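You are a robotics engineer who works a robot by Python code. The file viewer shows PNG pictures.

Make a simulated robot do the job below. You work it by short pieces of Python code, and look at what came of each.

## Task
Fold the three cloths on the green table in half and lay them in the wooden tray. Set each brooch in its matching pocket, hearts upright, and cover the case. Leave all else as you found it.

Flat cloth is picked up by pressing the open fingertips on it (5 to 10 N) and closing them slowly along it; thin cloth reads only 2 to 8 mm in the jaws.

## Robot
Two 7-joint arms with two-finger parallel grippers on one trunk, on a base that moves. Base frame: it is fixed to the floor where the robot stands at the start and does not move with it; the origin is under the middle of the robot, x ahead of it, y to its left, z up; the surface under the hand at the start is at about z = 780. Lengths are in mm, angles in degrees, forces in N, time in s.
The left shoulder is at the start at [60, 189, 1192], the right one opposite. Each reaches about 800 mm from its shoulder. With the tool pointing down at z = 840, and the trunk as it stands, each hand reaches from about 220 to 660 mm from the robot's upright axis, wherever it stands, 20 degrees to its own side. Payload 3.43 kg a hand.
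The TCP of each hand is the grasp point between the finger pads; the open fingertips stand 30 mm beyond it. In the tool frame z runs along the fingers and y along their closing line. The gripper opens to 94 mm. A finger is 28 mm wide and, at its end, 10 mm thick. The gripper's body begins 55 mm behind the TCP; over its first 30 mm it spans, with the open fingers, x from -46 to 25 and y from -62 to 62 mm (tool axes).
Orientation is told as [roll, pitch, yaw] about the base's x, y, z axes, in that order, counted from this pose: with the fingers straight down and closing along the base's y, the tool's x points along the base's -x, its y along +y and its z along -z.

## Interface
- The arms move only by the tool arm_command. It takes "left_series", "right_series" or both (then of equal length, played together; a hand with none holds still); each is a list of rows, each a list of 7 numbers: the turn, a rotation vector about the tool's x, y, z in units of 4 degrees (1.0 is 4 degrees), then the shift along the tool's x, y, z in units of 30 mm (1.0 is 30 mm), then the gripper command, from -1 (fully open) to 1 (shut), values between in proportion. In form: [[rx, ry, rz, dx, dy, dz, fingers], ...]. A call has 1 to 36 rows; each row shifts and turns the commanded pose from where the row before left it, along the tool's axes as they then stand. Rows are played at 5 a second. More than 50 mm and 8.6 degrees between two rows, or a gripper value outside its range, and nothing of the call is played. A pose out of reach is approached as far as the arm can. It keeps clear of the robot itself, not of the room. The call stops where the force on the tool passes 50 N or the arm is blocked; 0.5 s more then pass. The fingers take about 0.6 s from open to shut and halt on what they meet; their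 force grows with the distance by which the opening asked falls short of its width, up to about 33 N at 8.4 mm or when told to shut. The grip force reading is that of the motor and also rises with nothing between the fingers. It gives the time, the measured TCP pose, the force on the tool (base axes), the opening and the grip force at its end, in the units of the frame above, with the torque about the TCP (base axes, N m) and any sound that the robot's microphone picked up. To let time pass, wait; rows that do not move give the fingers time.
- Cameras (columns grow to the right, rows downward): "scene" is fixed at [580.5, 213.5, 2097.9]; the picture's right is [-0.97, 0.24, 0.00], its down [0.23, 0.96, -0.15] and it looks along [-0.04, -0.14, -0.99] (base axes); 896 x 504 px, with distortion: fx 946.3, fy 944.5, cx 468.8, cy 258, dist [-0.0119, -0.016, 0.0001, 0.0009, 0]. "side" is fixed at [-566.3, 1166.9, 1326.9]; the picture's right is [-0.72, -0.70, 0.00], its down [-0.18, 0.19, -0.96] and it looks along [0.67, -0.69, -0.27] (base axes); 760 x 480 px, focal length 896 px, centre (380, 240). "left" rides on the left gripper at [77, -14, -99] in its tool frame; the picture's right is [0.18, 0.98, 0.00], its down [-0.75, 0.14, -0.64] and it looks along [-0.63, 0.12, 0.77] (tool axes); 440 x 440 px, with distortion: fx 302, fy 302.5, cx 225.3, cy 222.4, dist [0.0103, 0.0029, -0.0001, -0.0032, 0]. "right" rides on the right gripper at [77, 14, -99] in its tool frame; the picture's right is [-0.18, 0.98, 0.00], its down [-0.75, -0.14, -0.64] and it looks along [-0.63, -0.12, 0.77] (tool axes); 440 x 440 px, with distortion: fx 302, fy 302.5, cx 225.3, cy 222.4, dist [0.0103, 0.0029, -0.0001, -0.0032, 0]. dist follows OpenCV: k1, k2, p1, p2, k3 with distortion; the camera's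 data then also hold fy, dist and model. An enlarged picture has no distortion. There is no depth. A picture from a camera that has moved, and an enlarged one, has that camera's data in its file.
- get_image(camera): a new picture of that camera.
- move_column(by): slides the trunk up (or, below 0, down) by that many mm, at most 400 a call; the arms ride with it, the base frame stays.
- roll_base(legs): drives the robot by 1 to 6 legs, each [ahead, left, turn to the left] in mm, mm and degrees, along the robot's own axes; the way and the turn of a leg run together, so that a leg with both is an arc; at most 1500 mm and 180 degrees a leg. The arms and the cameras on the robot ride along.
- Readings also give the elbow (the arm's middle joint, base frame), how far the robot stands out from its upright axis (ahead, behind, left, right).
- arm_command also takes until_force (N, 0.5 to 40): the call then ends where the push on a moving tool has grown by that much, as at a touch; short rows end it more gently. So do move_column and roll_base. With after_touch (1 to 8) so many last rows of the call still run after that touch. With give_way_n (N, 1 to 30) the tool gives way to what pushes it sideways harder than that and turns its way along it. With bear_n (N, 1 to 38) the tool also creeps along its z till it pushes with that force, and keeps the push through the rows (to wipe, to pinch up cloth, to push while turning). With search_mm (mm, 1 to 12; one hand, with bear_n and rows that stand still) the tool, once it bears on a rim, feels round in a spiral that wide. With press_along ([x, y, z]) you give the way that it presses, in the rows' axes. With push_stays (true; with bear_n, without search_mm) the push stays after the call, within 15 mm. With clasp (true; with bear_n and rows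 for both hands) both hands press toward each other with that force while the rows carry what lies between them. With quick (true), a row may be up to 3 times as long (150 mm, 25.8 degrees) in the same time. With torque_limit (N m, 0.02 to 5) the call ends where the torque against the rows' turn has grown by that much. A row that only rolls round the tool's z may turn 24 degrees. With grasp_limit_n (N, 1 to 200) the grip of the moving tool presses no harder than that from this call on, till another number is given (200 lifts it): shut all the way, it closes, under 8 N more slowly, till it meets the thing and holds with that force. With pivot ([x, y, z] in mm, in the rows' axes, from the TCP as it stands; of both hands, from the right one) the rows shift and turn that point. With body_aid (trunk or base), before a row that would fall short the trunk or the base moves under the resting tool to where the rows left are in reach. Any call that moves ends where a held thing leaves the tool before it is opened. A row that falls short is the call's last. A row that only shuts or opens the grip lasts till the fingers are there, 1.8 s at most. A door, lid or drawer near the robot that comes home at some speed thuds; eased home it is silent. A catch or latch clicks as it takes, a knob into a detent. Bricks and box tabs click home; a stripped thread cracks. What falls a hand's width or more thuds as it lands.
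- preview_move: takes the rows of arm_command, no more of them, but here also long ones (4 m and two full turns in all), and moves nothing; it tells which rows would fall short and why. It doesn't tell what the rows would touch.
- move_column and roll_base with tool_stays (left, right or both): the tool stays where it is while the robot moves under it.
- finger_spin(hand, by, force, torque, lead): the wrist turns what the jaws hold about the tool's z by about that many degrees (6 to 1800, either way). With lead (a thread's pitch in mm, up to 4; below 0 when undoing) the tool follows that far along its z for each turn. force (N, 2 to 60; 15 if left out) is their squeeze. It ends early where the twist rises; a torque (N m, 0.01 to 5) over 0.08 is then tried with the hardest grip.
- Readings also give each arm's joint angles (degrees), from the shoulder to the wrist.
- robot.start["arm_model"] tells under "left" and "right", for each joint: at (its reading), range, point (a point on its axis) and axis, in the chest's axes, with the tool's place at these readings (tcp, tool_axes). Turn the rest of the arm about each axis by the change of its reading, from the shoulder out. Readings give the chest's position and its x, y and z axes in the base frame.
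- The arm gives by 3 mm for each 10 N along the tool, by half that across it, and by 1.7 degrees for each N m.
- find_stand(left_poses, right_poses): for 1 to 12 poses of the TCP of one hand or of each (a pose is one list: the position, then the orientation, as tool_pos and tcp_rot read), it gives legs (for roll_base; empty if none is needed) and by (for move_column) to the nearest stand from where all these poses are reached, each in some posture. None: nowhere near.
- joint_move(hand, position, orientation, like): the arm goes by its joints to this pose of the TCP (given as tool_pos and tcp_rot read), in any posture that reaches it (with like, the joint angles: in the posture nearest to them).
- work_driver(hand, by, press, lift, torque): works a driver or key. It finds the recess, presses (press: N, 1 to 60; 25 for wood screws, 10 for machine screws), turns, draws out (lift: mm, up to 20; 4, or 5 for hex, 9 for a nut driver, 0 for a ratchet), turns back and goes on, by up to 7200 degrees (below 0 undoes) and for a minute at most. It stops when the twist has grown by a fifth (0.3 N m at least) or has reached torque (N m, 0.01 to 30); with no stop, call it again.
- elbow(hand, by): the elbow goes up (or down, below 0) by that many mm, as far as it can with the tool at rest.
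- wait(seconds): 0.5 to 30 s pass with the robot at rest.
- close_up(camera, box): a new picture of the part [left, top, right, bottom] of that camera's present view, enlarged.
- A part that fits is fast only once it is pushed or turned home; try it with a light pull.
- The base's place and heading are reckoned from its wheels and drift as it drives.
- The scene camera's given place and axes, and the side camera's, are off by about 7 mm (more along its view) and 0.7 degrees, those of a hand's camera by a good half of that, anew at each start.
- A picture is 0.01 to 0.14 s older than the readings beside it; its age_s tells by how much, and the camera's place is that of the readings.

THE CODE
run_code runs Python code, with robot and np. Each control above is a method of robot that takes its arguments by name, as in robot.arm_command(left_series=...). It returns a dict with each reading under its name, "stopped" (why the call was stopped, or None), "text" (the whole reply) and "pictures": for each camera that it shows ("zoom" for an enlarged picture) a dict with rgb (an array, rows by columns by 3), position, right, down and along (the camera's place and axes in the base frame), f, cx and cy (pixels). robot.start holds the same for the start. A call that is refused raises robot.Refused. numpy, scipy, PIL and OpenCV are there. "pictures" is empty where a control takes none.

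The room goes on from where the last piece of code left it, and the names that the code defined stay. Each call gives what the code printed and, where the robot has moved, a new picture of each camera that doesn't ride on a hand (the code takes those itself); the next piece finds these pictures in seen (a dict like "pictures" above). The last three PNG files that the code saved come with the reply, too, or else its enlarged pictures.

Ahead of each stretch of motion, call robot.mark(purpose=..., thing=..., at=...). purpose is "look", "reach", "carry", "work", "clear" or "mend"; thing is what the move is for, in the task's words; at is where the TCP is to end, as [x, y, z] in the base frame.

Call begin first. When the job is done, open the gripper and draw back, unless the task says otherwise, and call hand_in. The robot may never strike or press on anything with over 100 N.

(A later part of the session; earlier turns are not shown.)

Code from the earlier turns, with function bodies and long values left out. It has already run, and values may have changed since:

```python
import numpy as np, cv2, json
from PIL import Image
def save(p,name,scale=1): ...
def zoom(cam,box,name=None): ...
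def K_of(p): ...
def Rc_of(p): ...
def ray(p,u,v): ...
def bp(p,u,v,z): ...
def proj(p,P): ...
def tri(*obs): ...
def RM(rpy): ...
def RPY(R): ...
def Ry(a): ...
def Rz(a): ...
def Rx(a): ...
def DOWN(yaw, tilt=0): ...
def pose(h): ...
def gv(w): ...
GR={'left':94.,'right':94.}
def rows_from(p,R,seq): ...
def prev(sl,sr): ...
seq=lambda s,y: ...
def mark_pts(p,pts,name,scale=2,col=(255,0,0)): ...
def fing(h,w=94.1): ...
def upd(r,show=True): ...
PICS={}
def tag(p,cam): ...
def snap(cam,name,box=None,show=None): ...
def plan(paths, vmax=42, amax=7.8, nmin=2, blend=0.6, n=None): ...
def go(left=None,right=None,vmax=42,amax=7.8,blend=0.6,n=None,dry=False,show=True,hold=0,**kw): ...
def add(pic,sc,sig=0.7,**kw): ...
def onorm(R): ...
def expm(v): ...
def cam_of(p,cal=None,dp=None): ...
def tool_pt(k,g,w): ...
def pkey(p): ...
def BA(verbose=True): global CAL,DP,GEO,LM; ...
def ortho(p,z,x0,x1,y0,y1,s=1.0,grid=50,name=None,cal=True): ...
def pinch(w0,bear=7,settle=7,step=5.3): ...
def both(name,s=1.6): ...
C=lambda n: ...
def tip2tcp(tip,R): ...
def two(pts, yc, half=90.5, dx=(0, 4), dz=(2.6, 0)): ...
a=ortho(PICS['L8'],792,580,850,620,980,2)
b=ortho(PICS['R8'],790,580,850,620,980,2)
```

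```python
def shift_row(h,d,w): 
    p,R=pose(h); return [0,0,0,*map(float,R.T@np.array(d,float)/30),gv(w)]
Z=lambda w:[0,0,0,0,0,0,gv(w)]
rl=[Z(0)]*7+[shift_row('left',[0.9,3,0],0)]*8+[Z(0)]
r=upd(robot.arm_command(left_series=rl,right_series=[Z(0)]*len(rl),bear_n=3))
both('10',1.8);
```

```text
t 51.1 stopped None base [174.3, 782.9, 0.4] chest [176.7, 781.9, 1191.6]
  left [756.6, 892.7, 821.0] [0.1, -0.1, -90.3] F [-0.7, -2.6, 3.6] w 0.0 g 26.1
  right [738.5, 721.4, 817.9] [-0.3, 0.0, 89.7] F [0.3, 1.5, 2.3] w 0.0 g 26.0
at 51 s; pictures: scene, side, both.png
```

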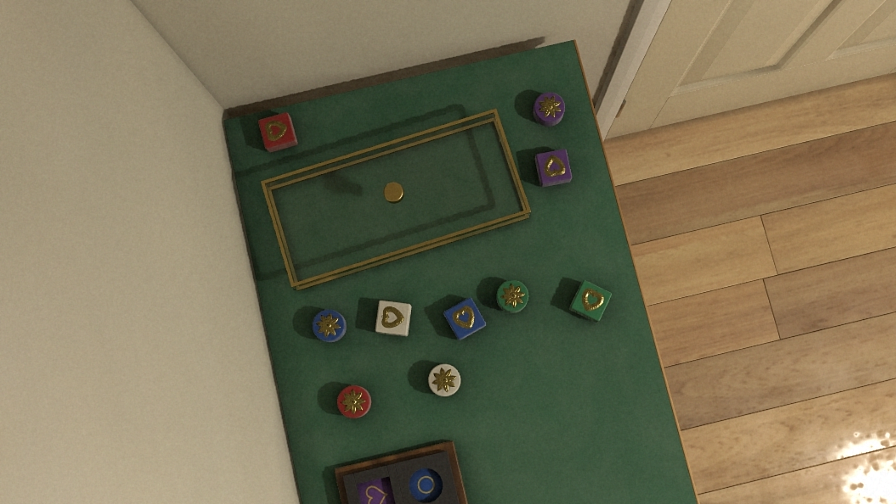

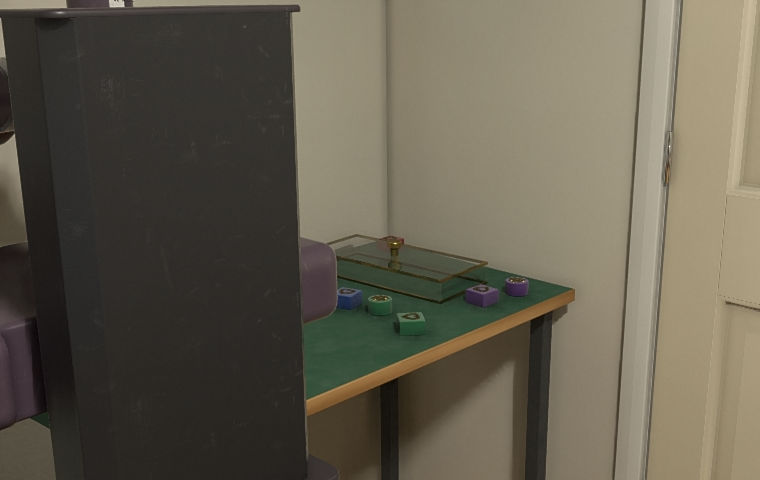

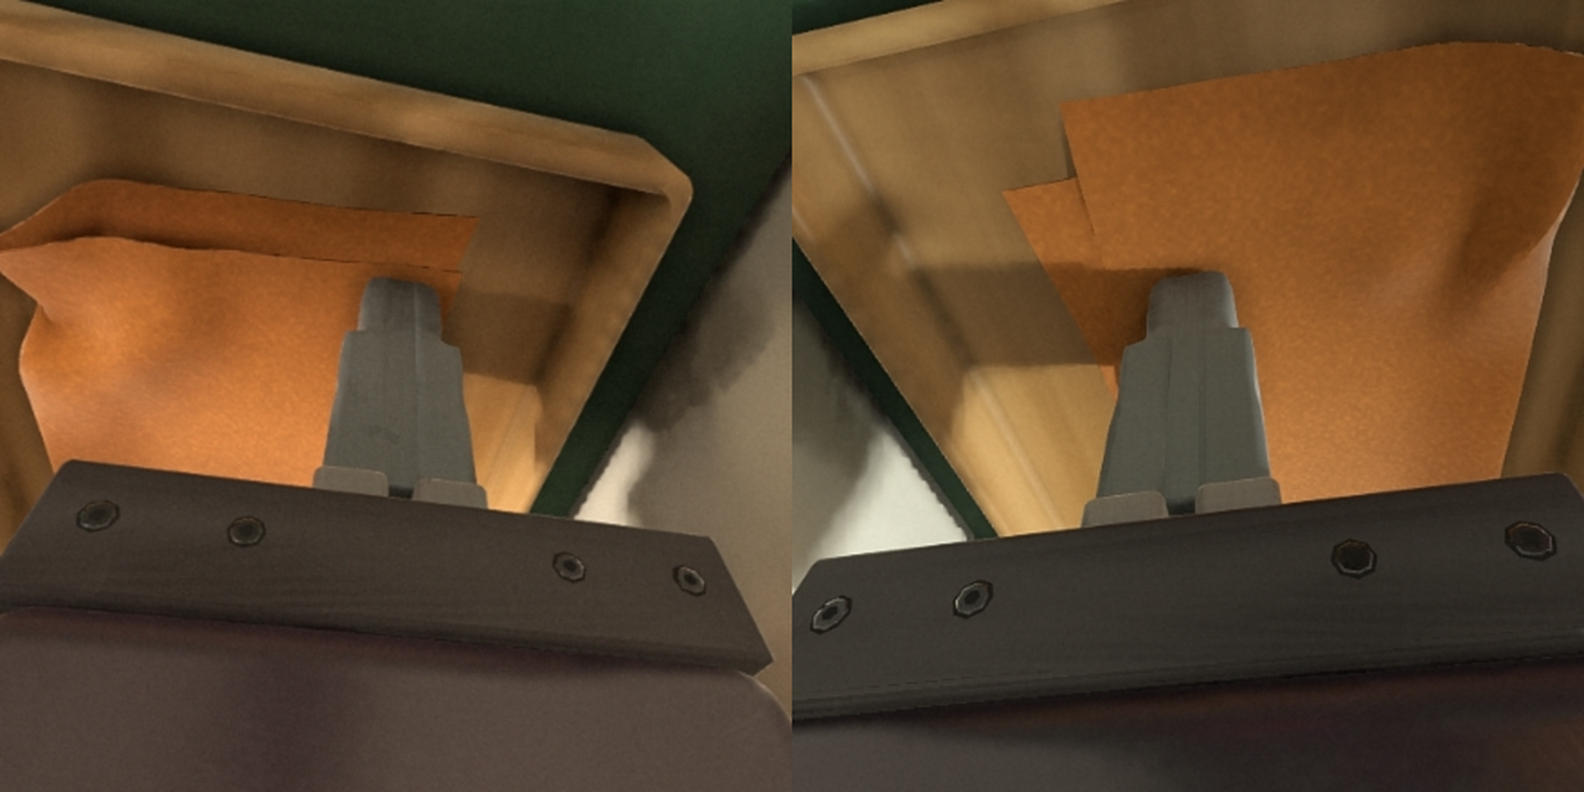

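```python
WP=42
robot.mark(purpose='reach',thing='white cloth',at=[467,937,813])
go(left=[([756,893,860],None,0),([660,915,900],None,WP),([467,937,895],DOWN(-90),WP)],right=[([738,721,857],None,0),([660,722,897],None,WP),([471,723,892],DOWN(90),WP)],vmax=[25,42,42])
both('11',1.8)
a=ortho(PICS['L11'],783,300,800,800,1020,2); b=ortho(PICS['R11'],781,300,800,640,860,2)
Image.fromarray(np.hstack([a,b])).save('o1.png')
```

```text
11 rows
t 54.2 stopped None base [174.3, 782.9, 0.4] chest [175.4, 782.5, 1191.4]
  left [466.9, 936.1, 894.6] [-0.2, 0.0, -89.7] F [-0.1, 0.0, 0.3] w 41.9 g 0.1
  right [470.6, 723.4, 891.6] [0.1, 0.1, 90.1] F [0.2, -0.4, 0.3] w 41.9 g 0.0
at 54 s; pictures: scene, side, both.png, o1.png
```

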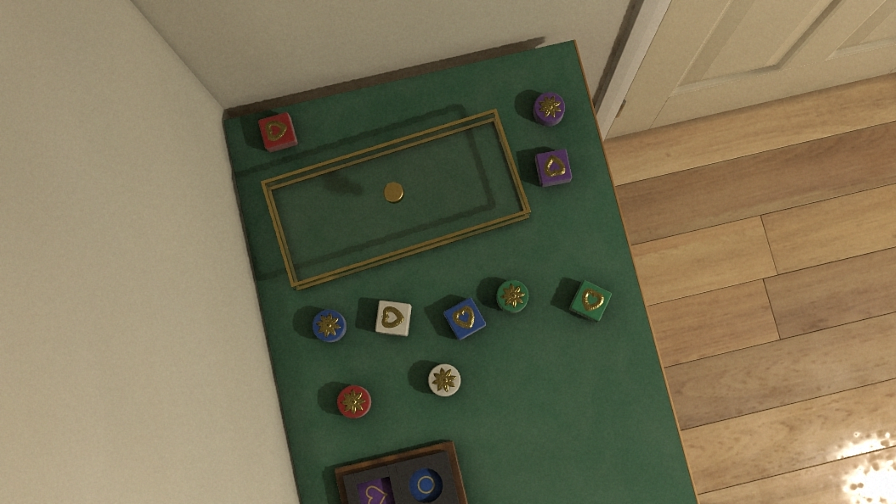

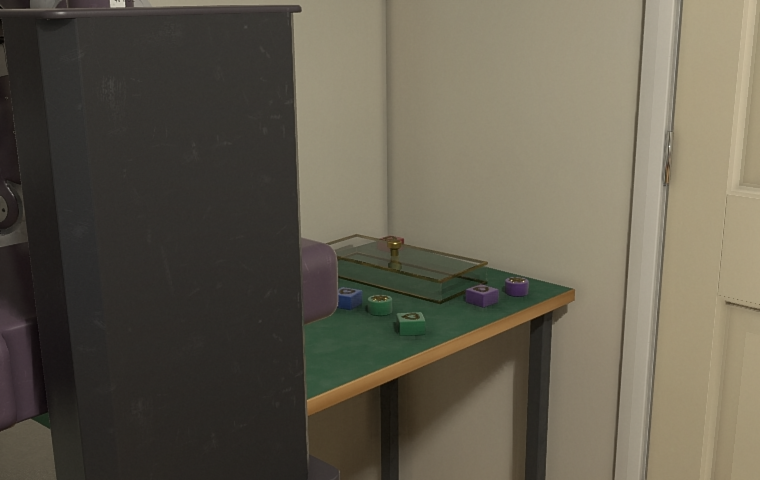

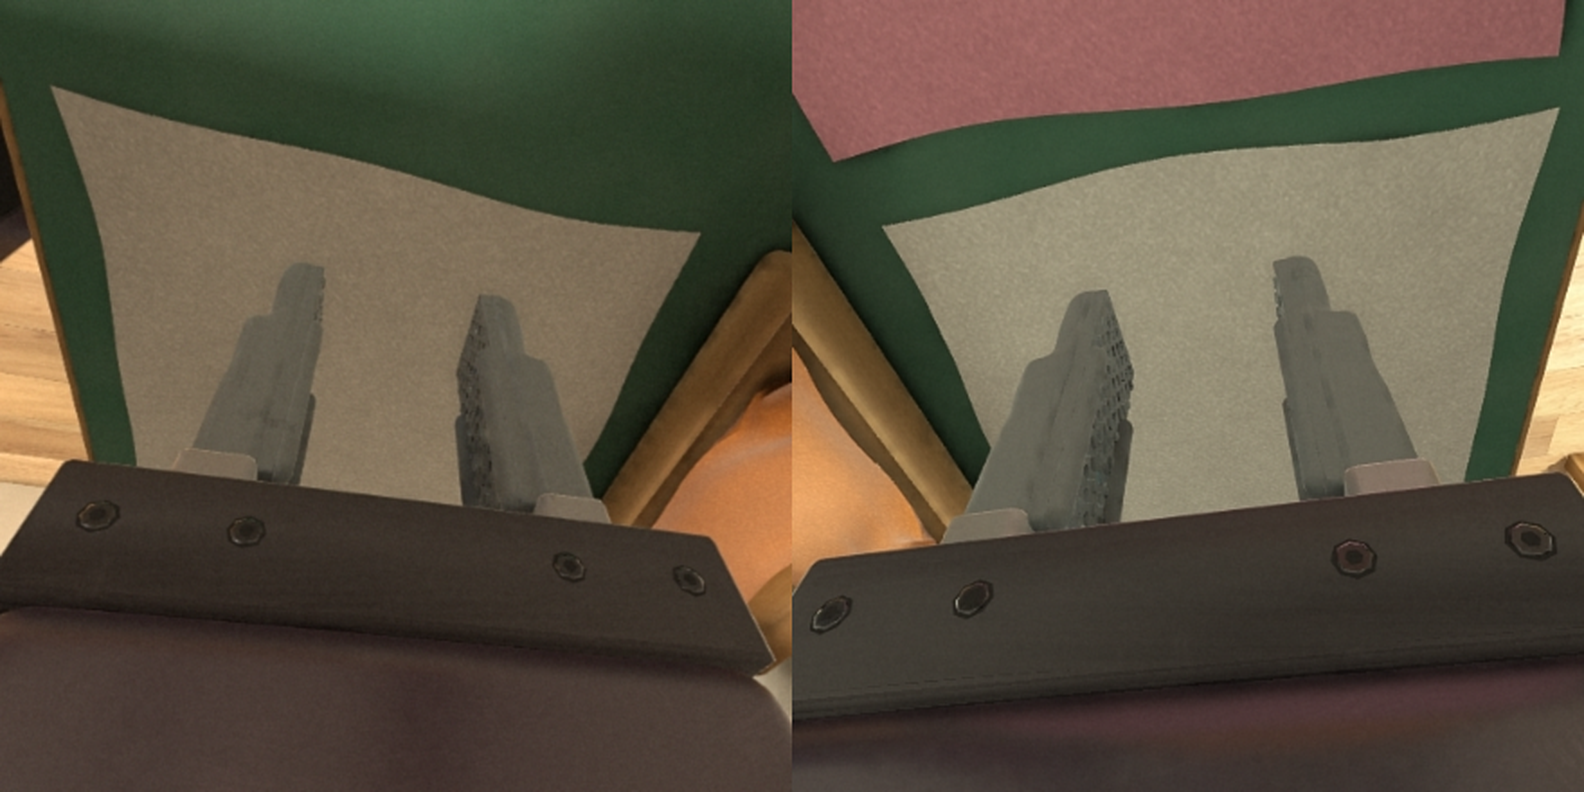

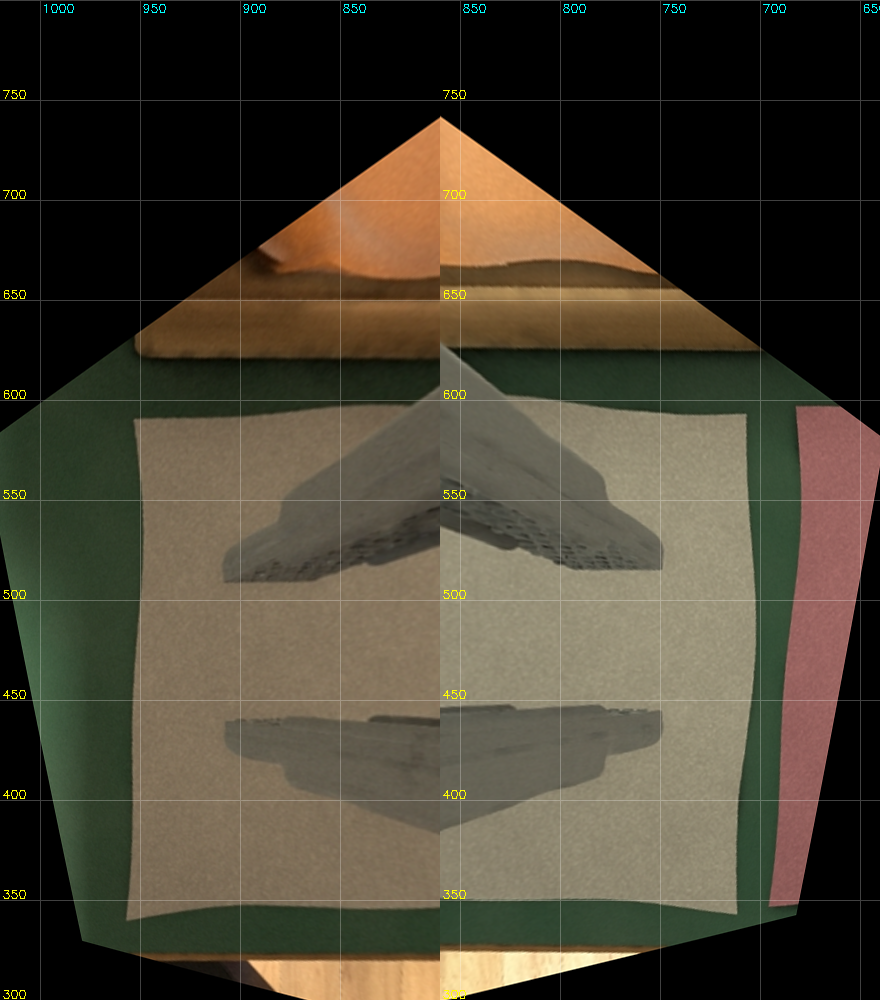

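```python
go(left=[([469.5,936,817],DOWN(-90))],right=[([467.5,720,814.5],DOWN(90))],vmax=30,show=False)
robot.mark(purpose='work',thing='white cloth',at=[469,936,813])
r=pinch(WP,bear=9,settle=6,step=4.2)
both('12',1.8)
a=ortho(PICS['L12'],783,320,620,840,1000,2.5); b=ortho(PICS['R12'],781,320,620,660,820,2.5)
Image.fromarray(np.hstack([a,b])).save('o1.png')
```

```text
t 62.3 stopped None base [174.3, 782.9, 0.4] chest [174.4, 781.8, 1188.5]
  left [469.1, 936.0, 813.3] [0.1, 0.1, -90.0] F [-1.1, -0.6, 6.1] w 0.0 g 25.8
  right [466.8, 719.5, 810.5] [-0.3, 0.0, 89.9] F [1.5, -0.9, 4.8] w 2.1 g 32.4
at 62 s; pictures: scene, side, both.png, o1.png
```

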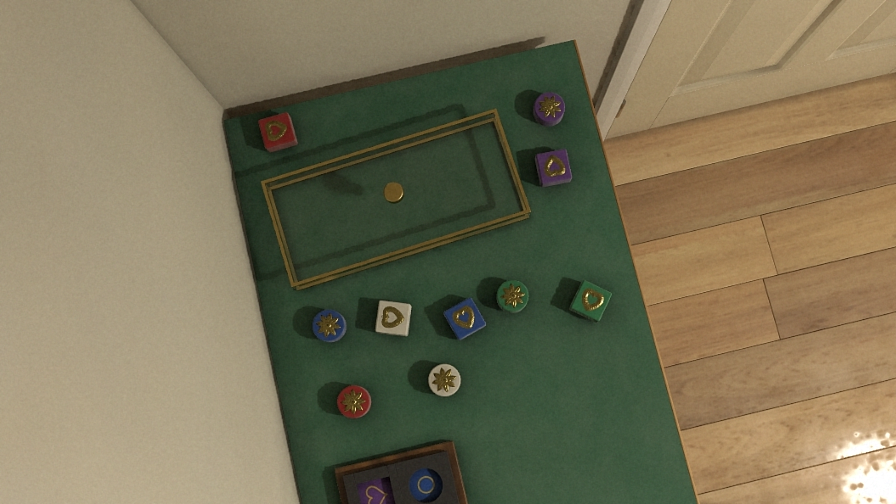

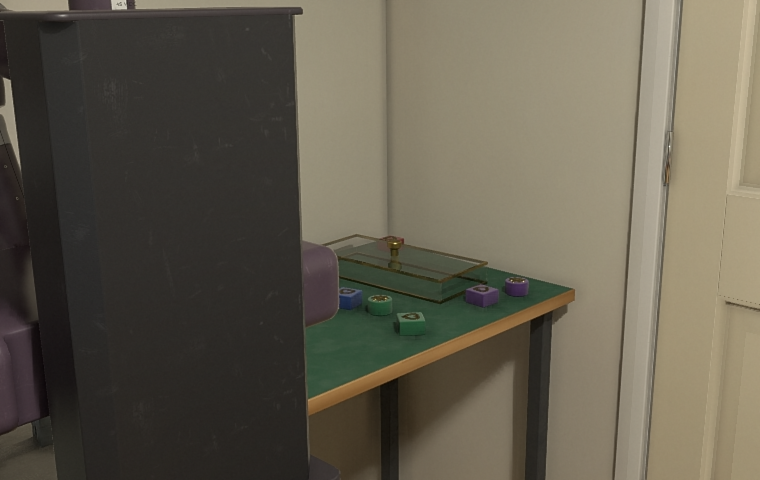

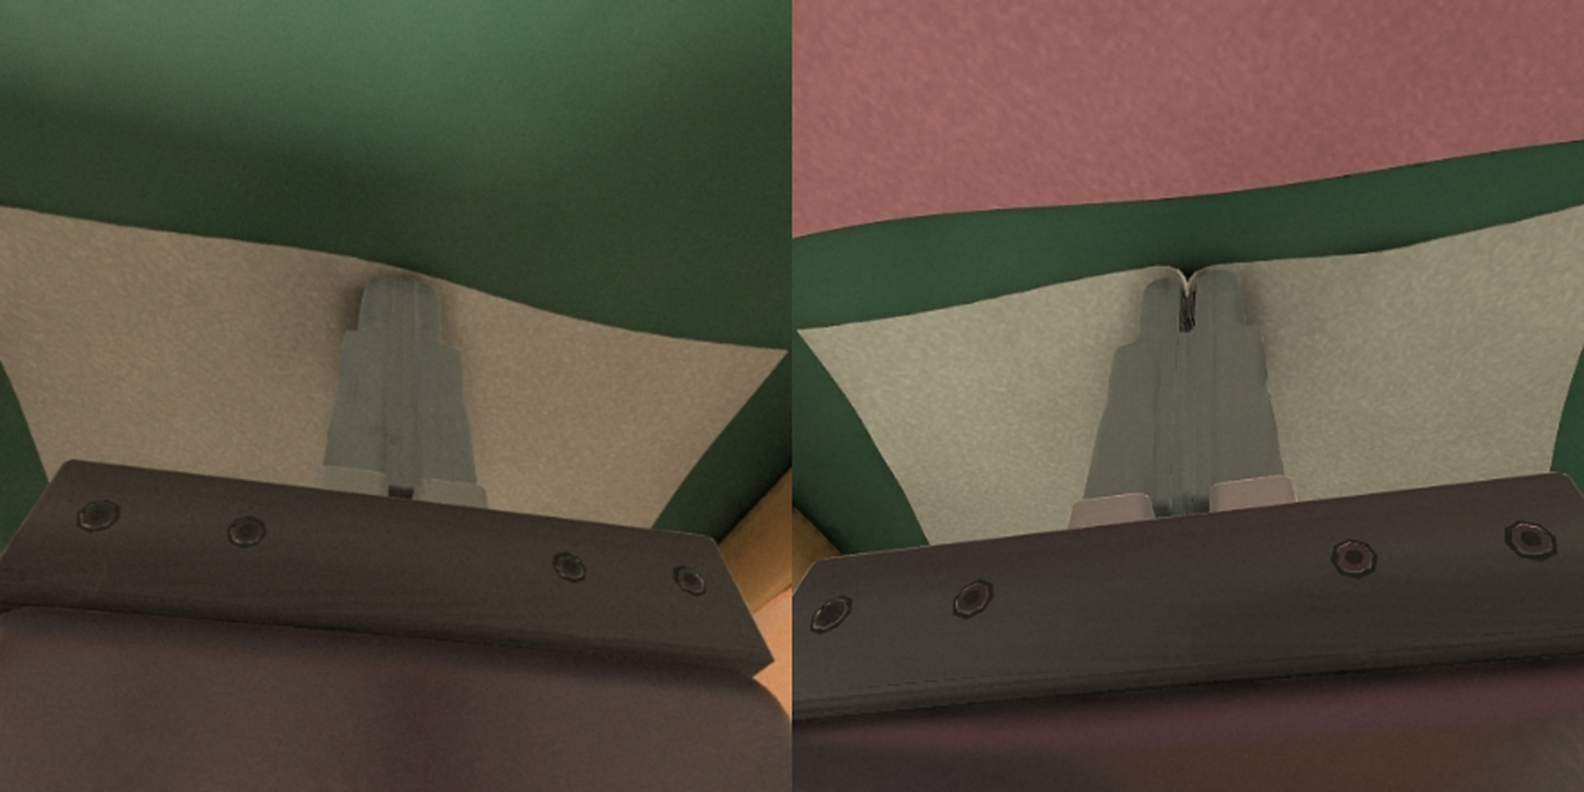

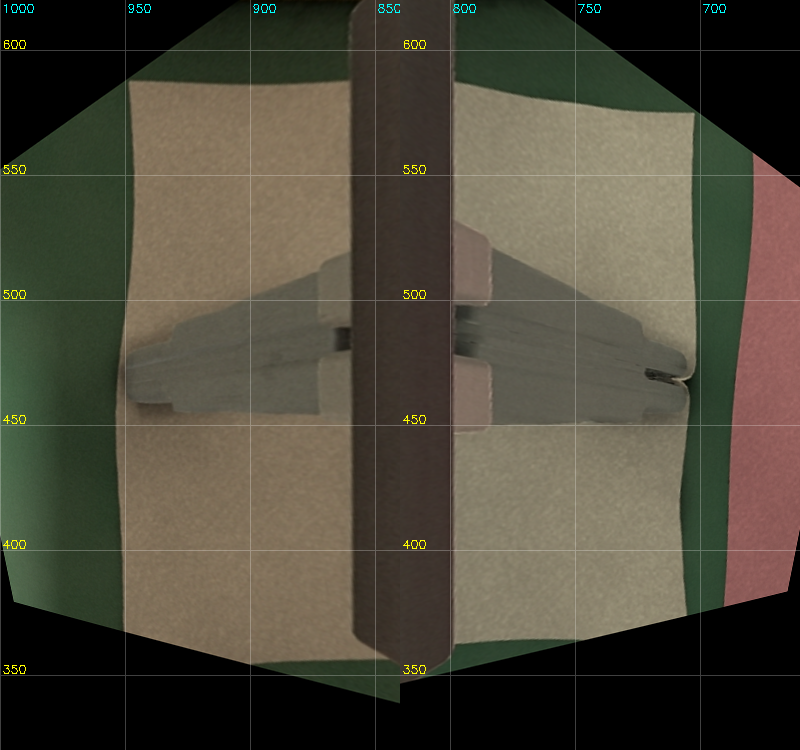

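```python
robot.mark(purpose='mend',thing='white cloth',at=[468,933,813])
go(left=[([469,936,821],None,0),([468.5,933,821],None,52),([468.5,933,817],None,52)],vmax=10,blend=0.4,show=False)
snap('left','L12b',show=1.5)
def pinch1(h,w0,bear=7,settle=6,step=5.2):
    ws=[w0]*settle+list(np.linspace(w0,0,int(round(w0/step))+1)[1:])+[0,0]
    r=robot.arm_command(**{h+'_series':[Z(w) for w in ws]},bear_n=bear); GR[h]=0
    return upd(r)
r=pinch1('left',52)
both('13',1.8)
a=ortho(PICS['L13'],783,320,620,840,1000,2.5); b=ortho(PICS['R13'],781,320,620,660,820,2.5)
Image.fromarray(np.hstack([a,b])).save('o1.png')
```

```text
t 69.4 stopped None base [174.3, 782.9, 0.4] chest [174.3, 782.4, 1188.4]
  left [468.4, 932.5, 813.2] [0.2, 0.2, -89.9] F [0.0, 0.2, 4.0] w 2.1 g 33.3
  right [466.8, 719.3, 810.5] [-0.2, 0.1, 89.9] F [-0.6, -1.7, 11.5] w 2.1 g 32.9
at 70 s; pictures: scene, side, L12b.png, both.png, o1.png
```

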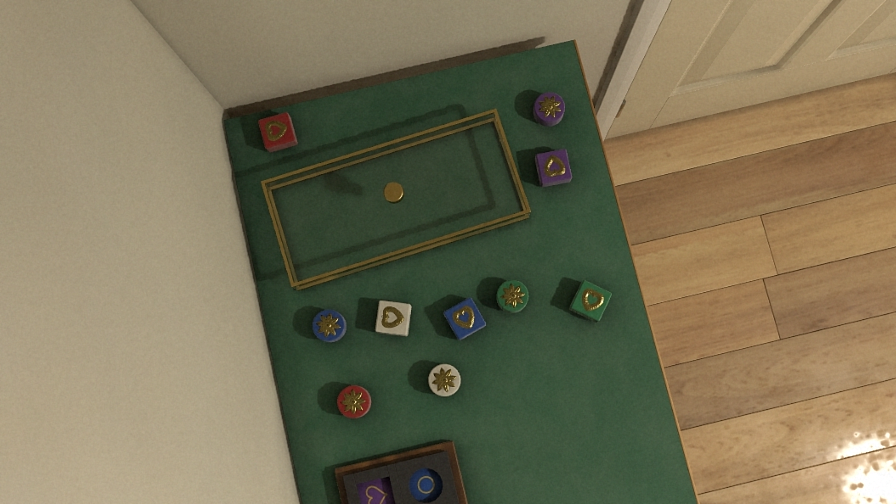

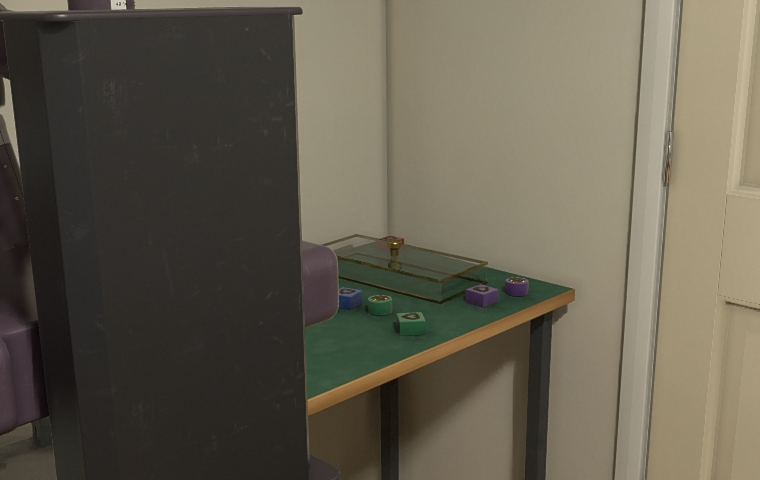

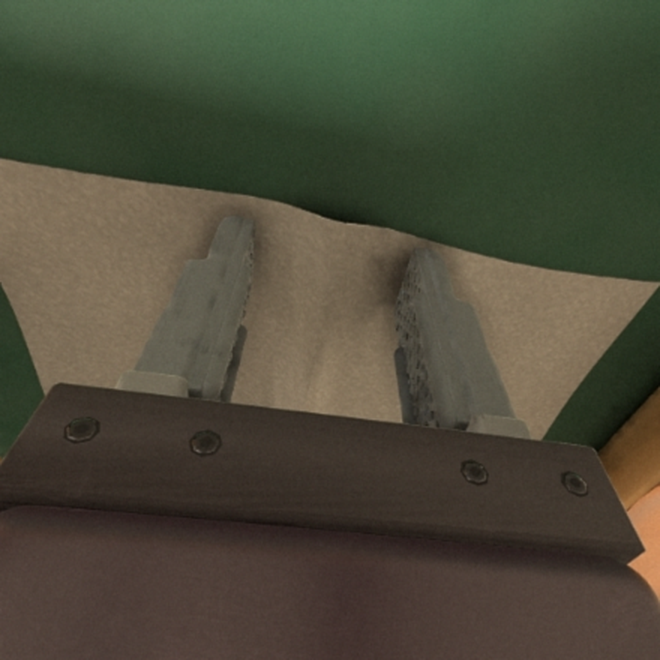

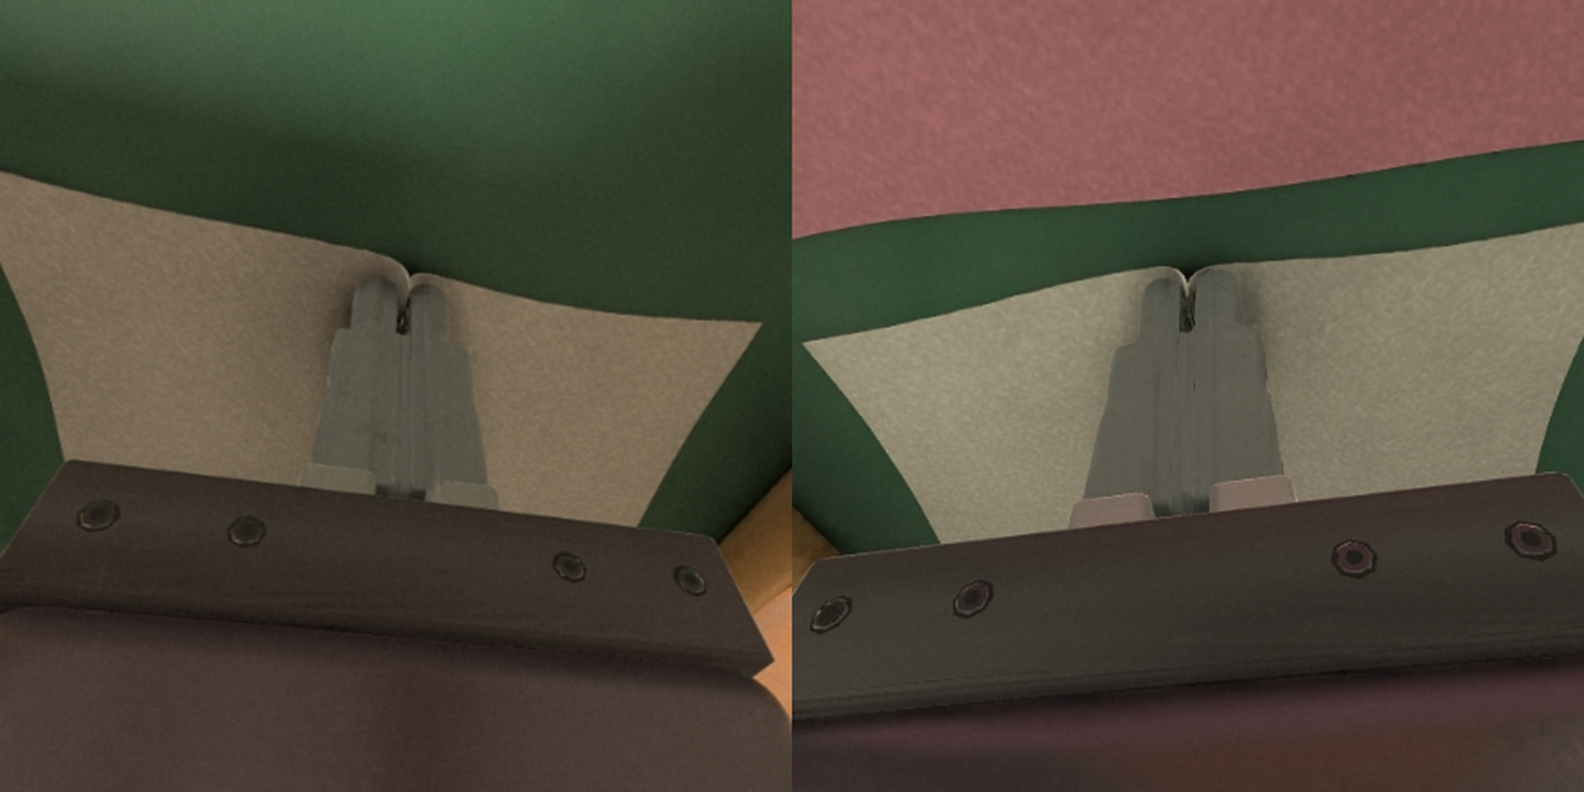

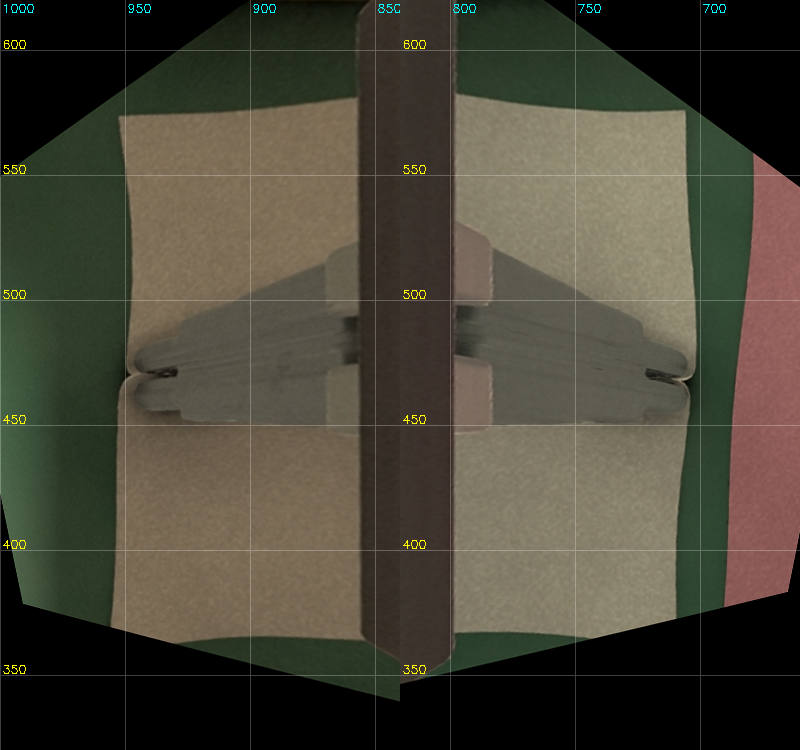

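```python
robot.mark(purpose='carry',thing='white cloth',at=[653,904,831])
H=106.5
a=two([(470,900,0,0)],826,H,dx=(0,0)); b=two([(520,942,5,0),(777,940,30,0)],798,H)
b['left'][0][0][1]+=20; b['right'][0][0][1]+=20
mv={h:a[h]+b[h] for h in a}
go(**mv,vmax=[20,24,32],blend=1.2)
both('14',1.8);
```

```text
20 rows
t 74.5 stopped None base [174.3, 782.9, 0.4] chest [176.6, 782.0, 1185.3]
  left [762.6, 903.9, 966.4] [30.2, 0.1, -90.3] F [-0.3, 0.9, -0.4] w 2.1 g 32.9
  right [768.0, 691.2, 963.0] [-29.6, -0.3, 89.9] F [0.7, -0.7, -0.1] w 2.1 g 32.4
at 75 s; pictures: scene, side, both.png
```

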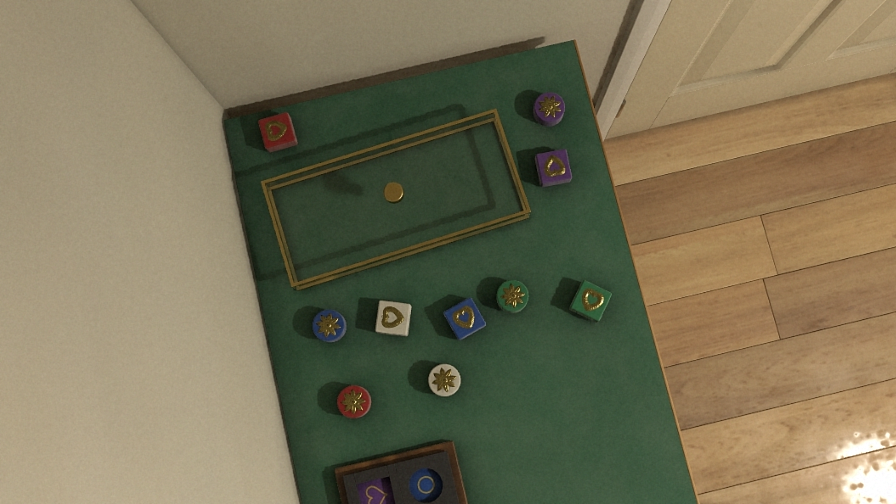

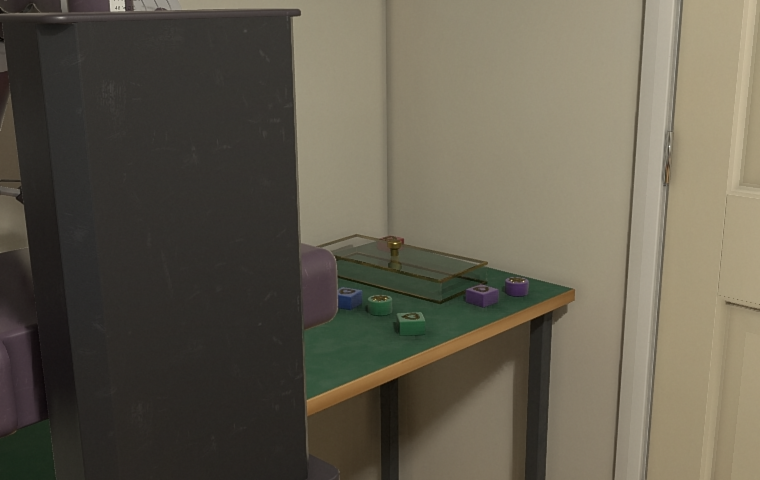

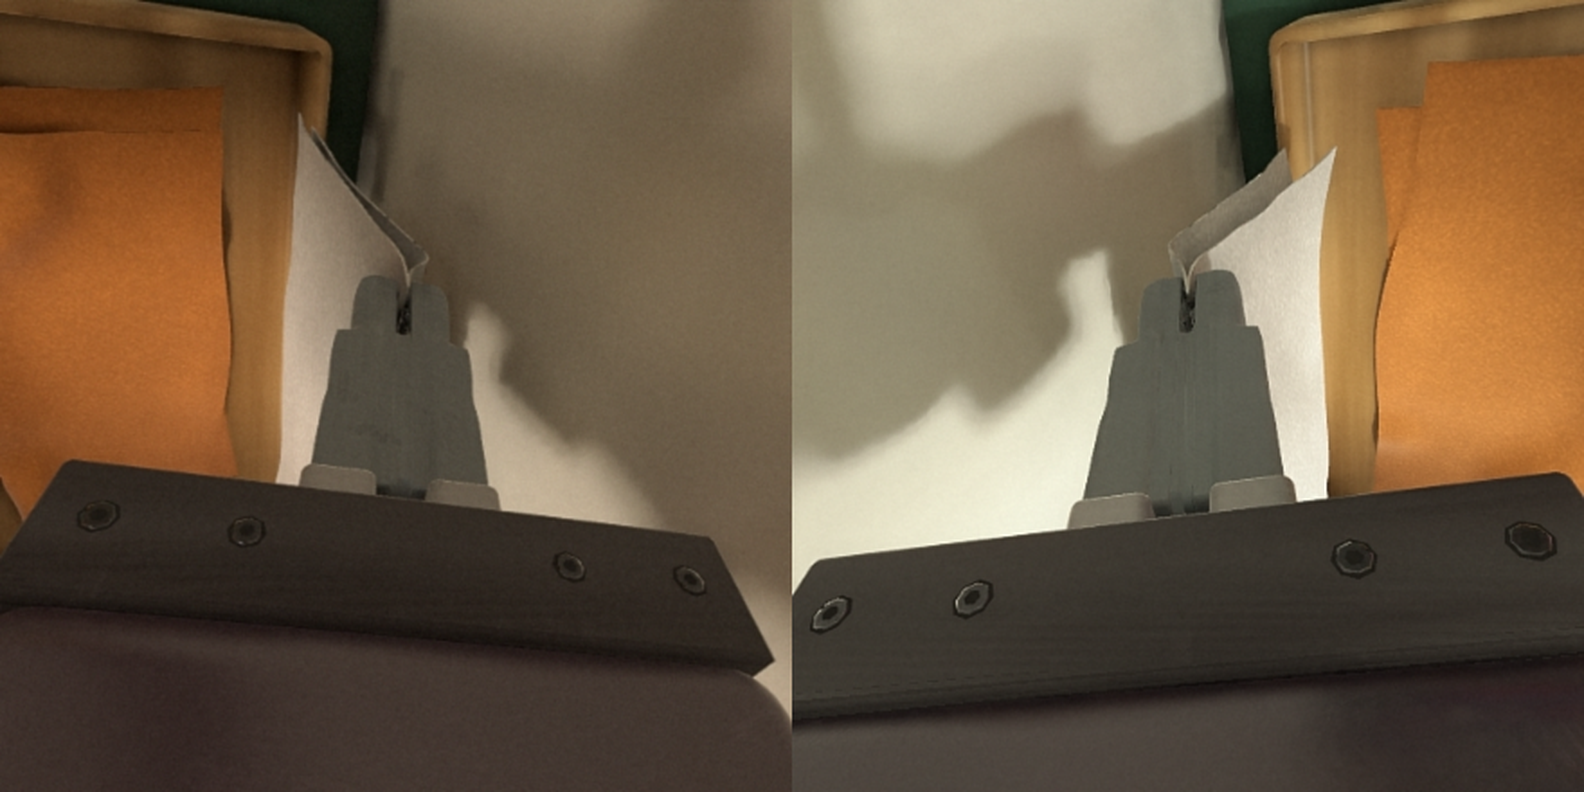

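```python
a=two([(774,899,30,0),(755,878,30,0),(722,848,30,0),(692,822,30,0),(668,803,30,0)],798,H)
go(**a,vmax=14,blend=0.8)
both('15',1.8)
a=ortho(PICS['L15'],794,580,850,620,980,2); b=ortho(PICS['R15'],792,580,850,620,980,2)
Image.fromarray(np.hstack([a,b])).save('o1.png')
```

```text
15 rows
t 79.1 stopped None base [174.3, 782.9, 0.4] chest [175.6, 782.0, 1183.3]
  left [652.1, 903.9, 832.3] [29.7, -0.2, -89.9] F [0.1, 0.5, -0.1] w 2.1 g 32.7
  right [656.8, 691.2, 828.3] [-30.0, -0.1, 90.4] F [1.3, -0.4, -0.2] w 2.1 g 32.4
at 79 s; pictures: scene, side, both.png, o1.png
```

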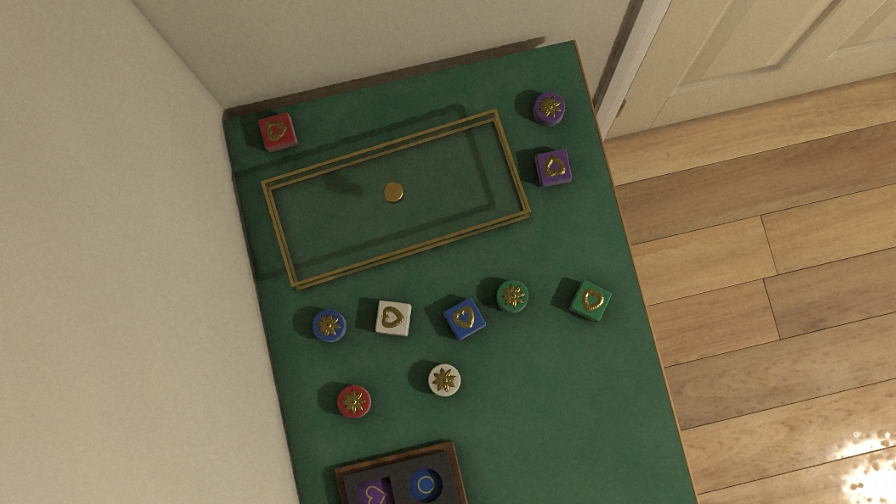

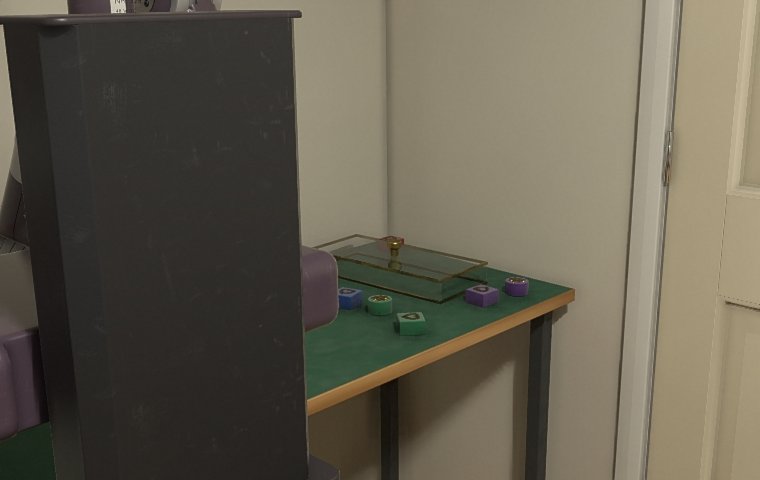

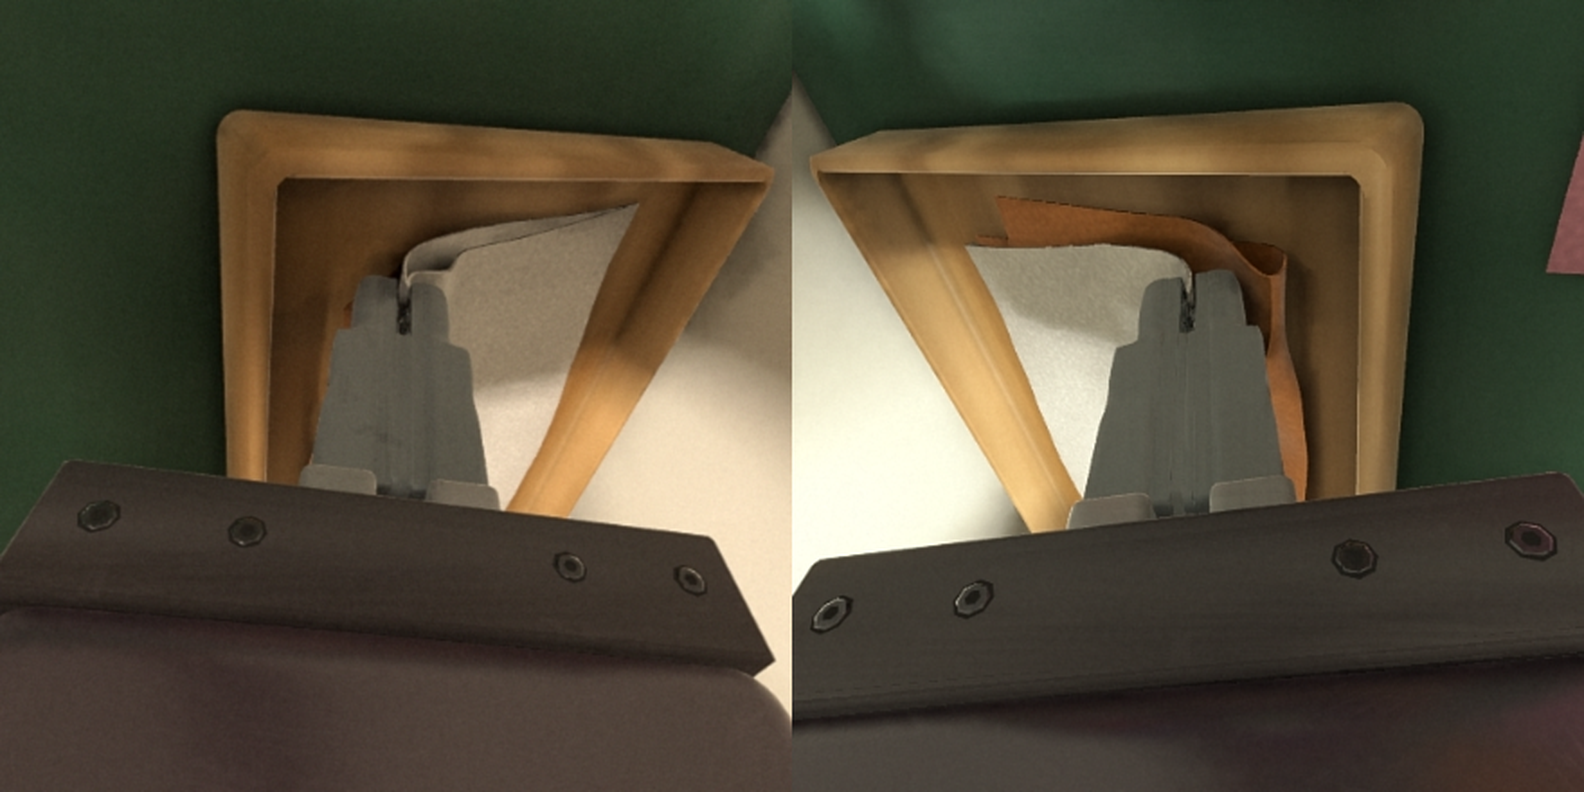

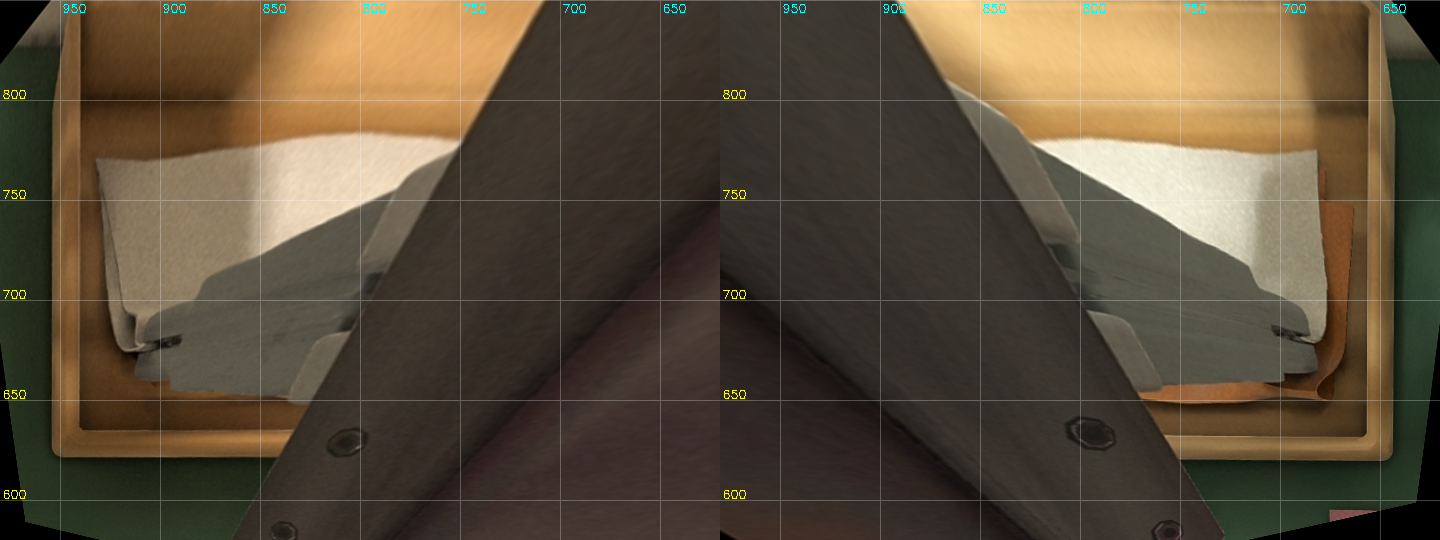

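```python
robot.mark(purpose='clear',thing='white cloth',at=[627,904,905])
WP=50
a=two([(668,803,30,16),(663,815,30,24),(640,875,25,WP)],798,H)
go(**a,vmax=[5,8,25],blend=0.5,show=False)
both('16',1.8)
a=ortho(PICS['L16'],795,580,850,620,980,2); b=ortho(PICS['R16'],793,580,850,620,980,2)
Image.fromarray(np.hstack([a,b])).save('o1.png')
mv=dict(left=[([468,668,895],DOWN(-90),WP)],right=[([468,456,892],DOWN(90),WP)])
go(**mv,dry=True)
print(prev([([468,668,895],DOWN(-90),WP),([468,668,812],DOWN(-90),WP),([480,680,972],DOWN(-90),WP)],[([468,456,892],DOWN(90),WP),([468,456,810],DOWN(90),WP),([480,468,970],DOWN(90),WP)]))
```

```text
9 rows; every row is in reach
right hand would fall short: row 3 (row 3: joint 4, 5 at its end (1 is at the shoulder); short by 32.0 mm and 0.0 degrees; another posture of the arm reaches the last pose; with body_aid the robot looks for a place from which the rows are in reach)
at 81 s; pictures: scene, side, both.png, o1.png
```

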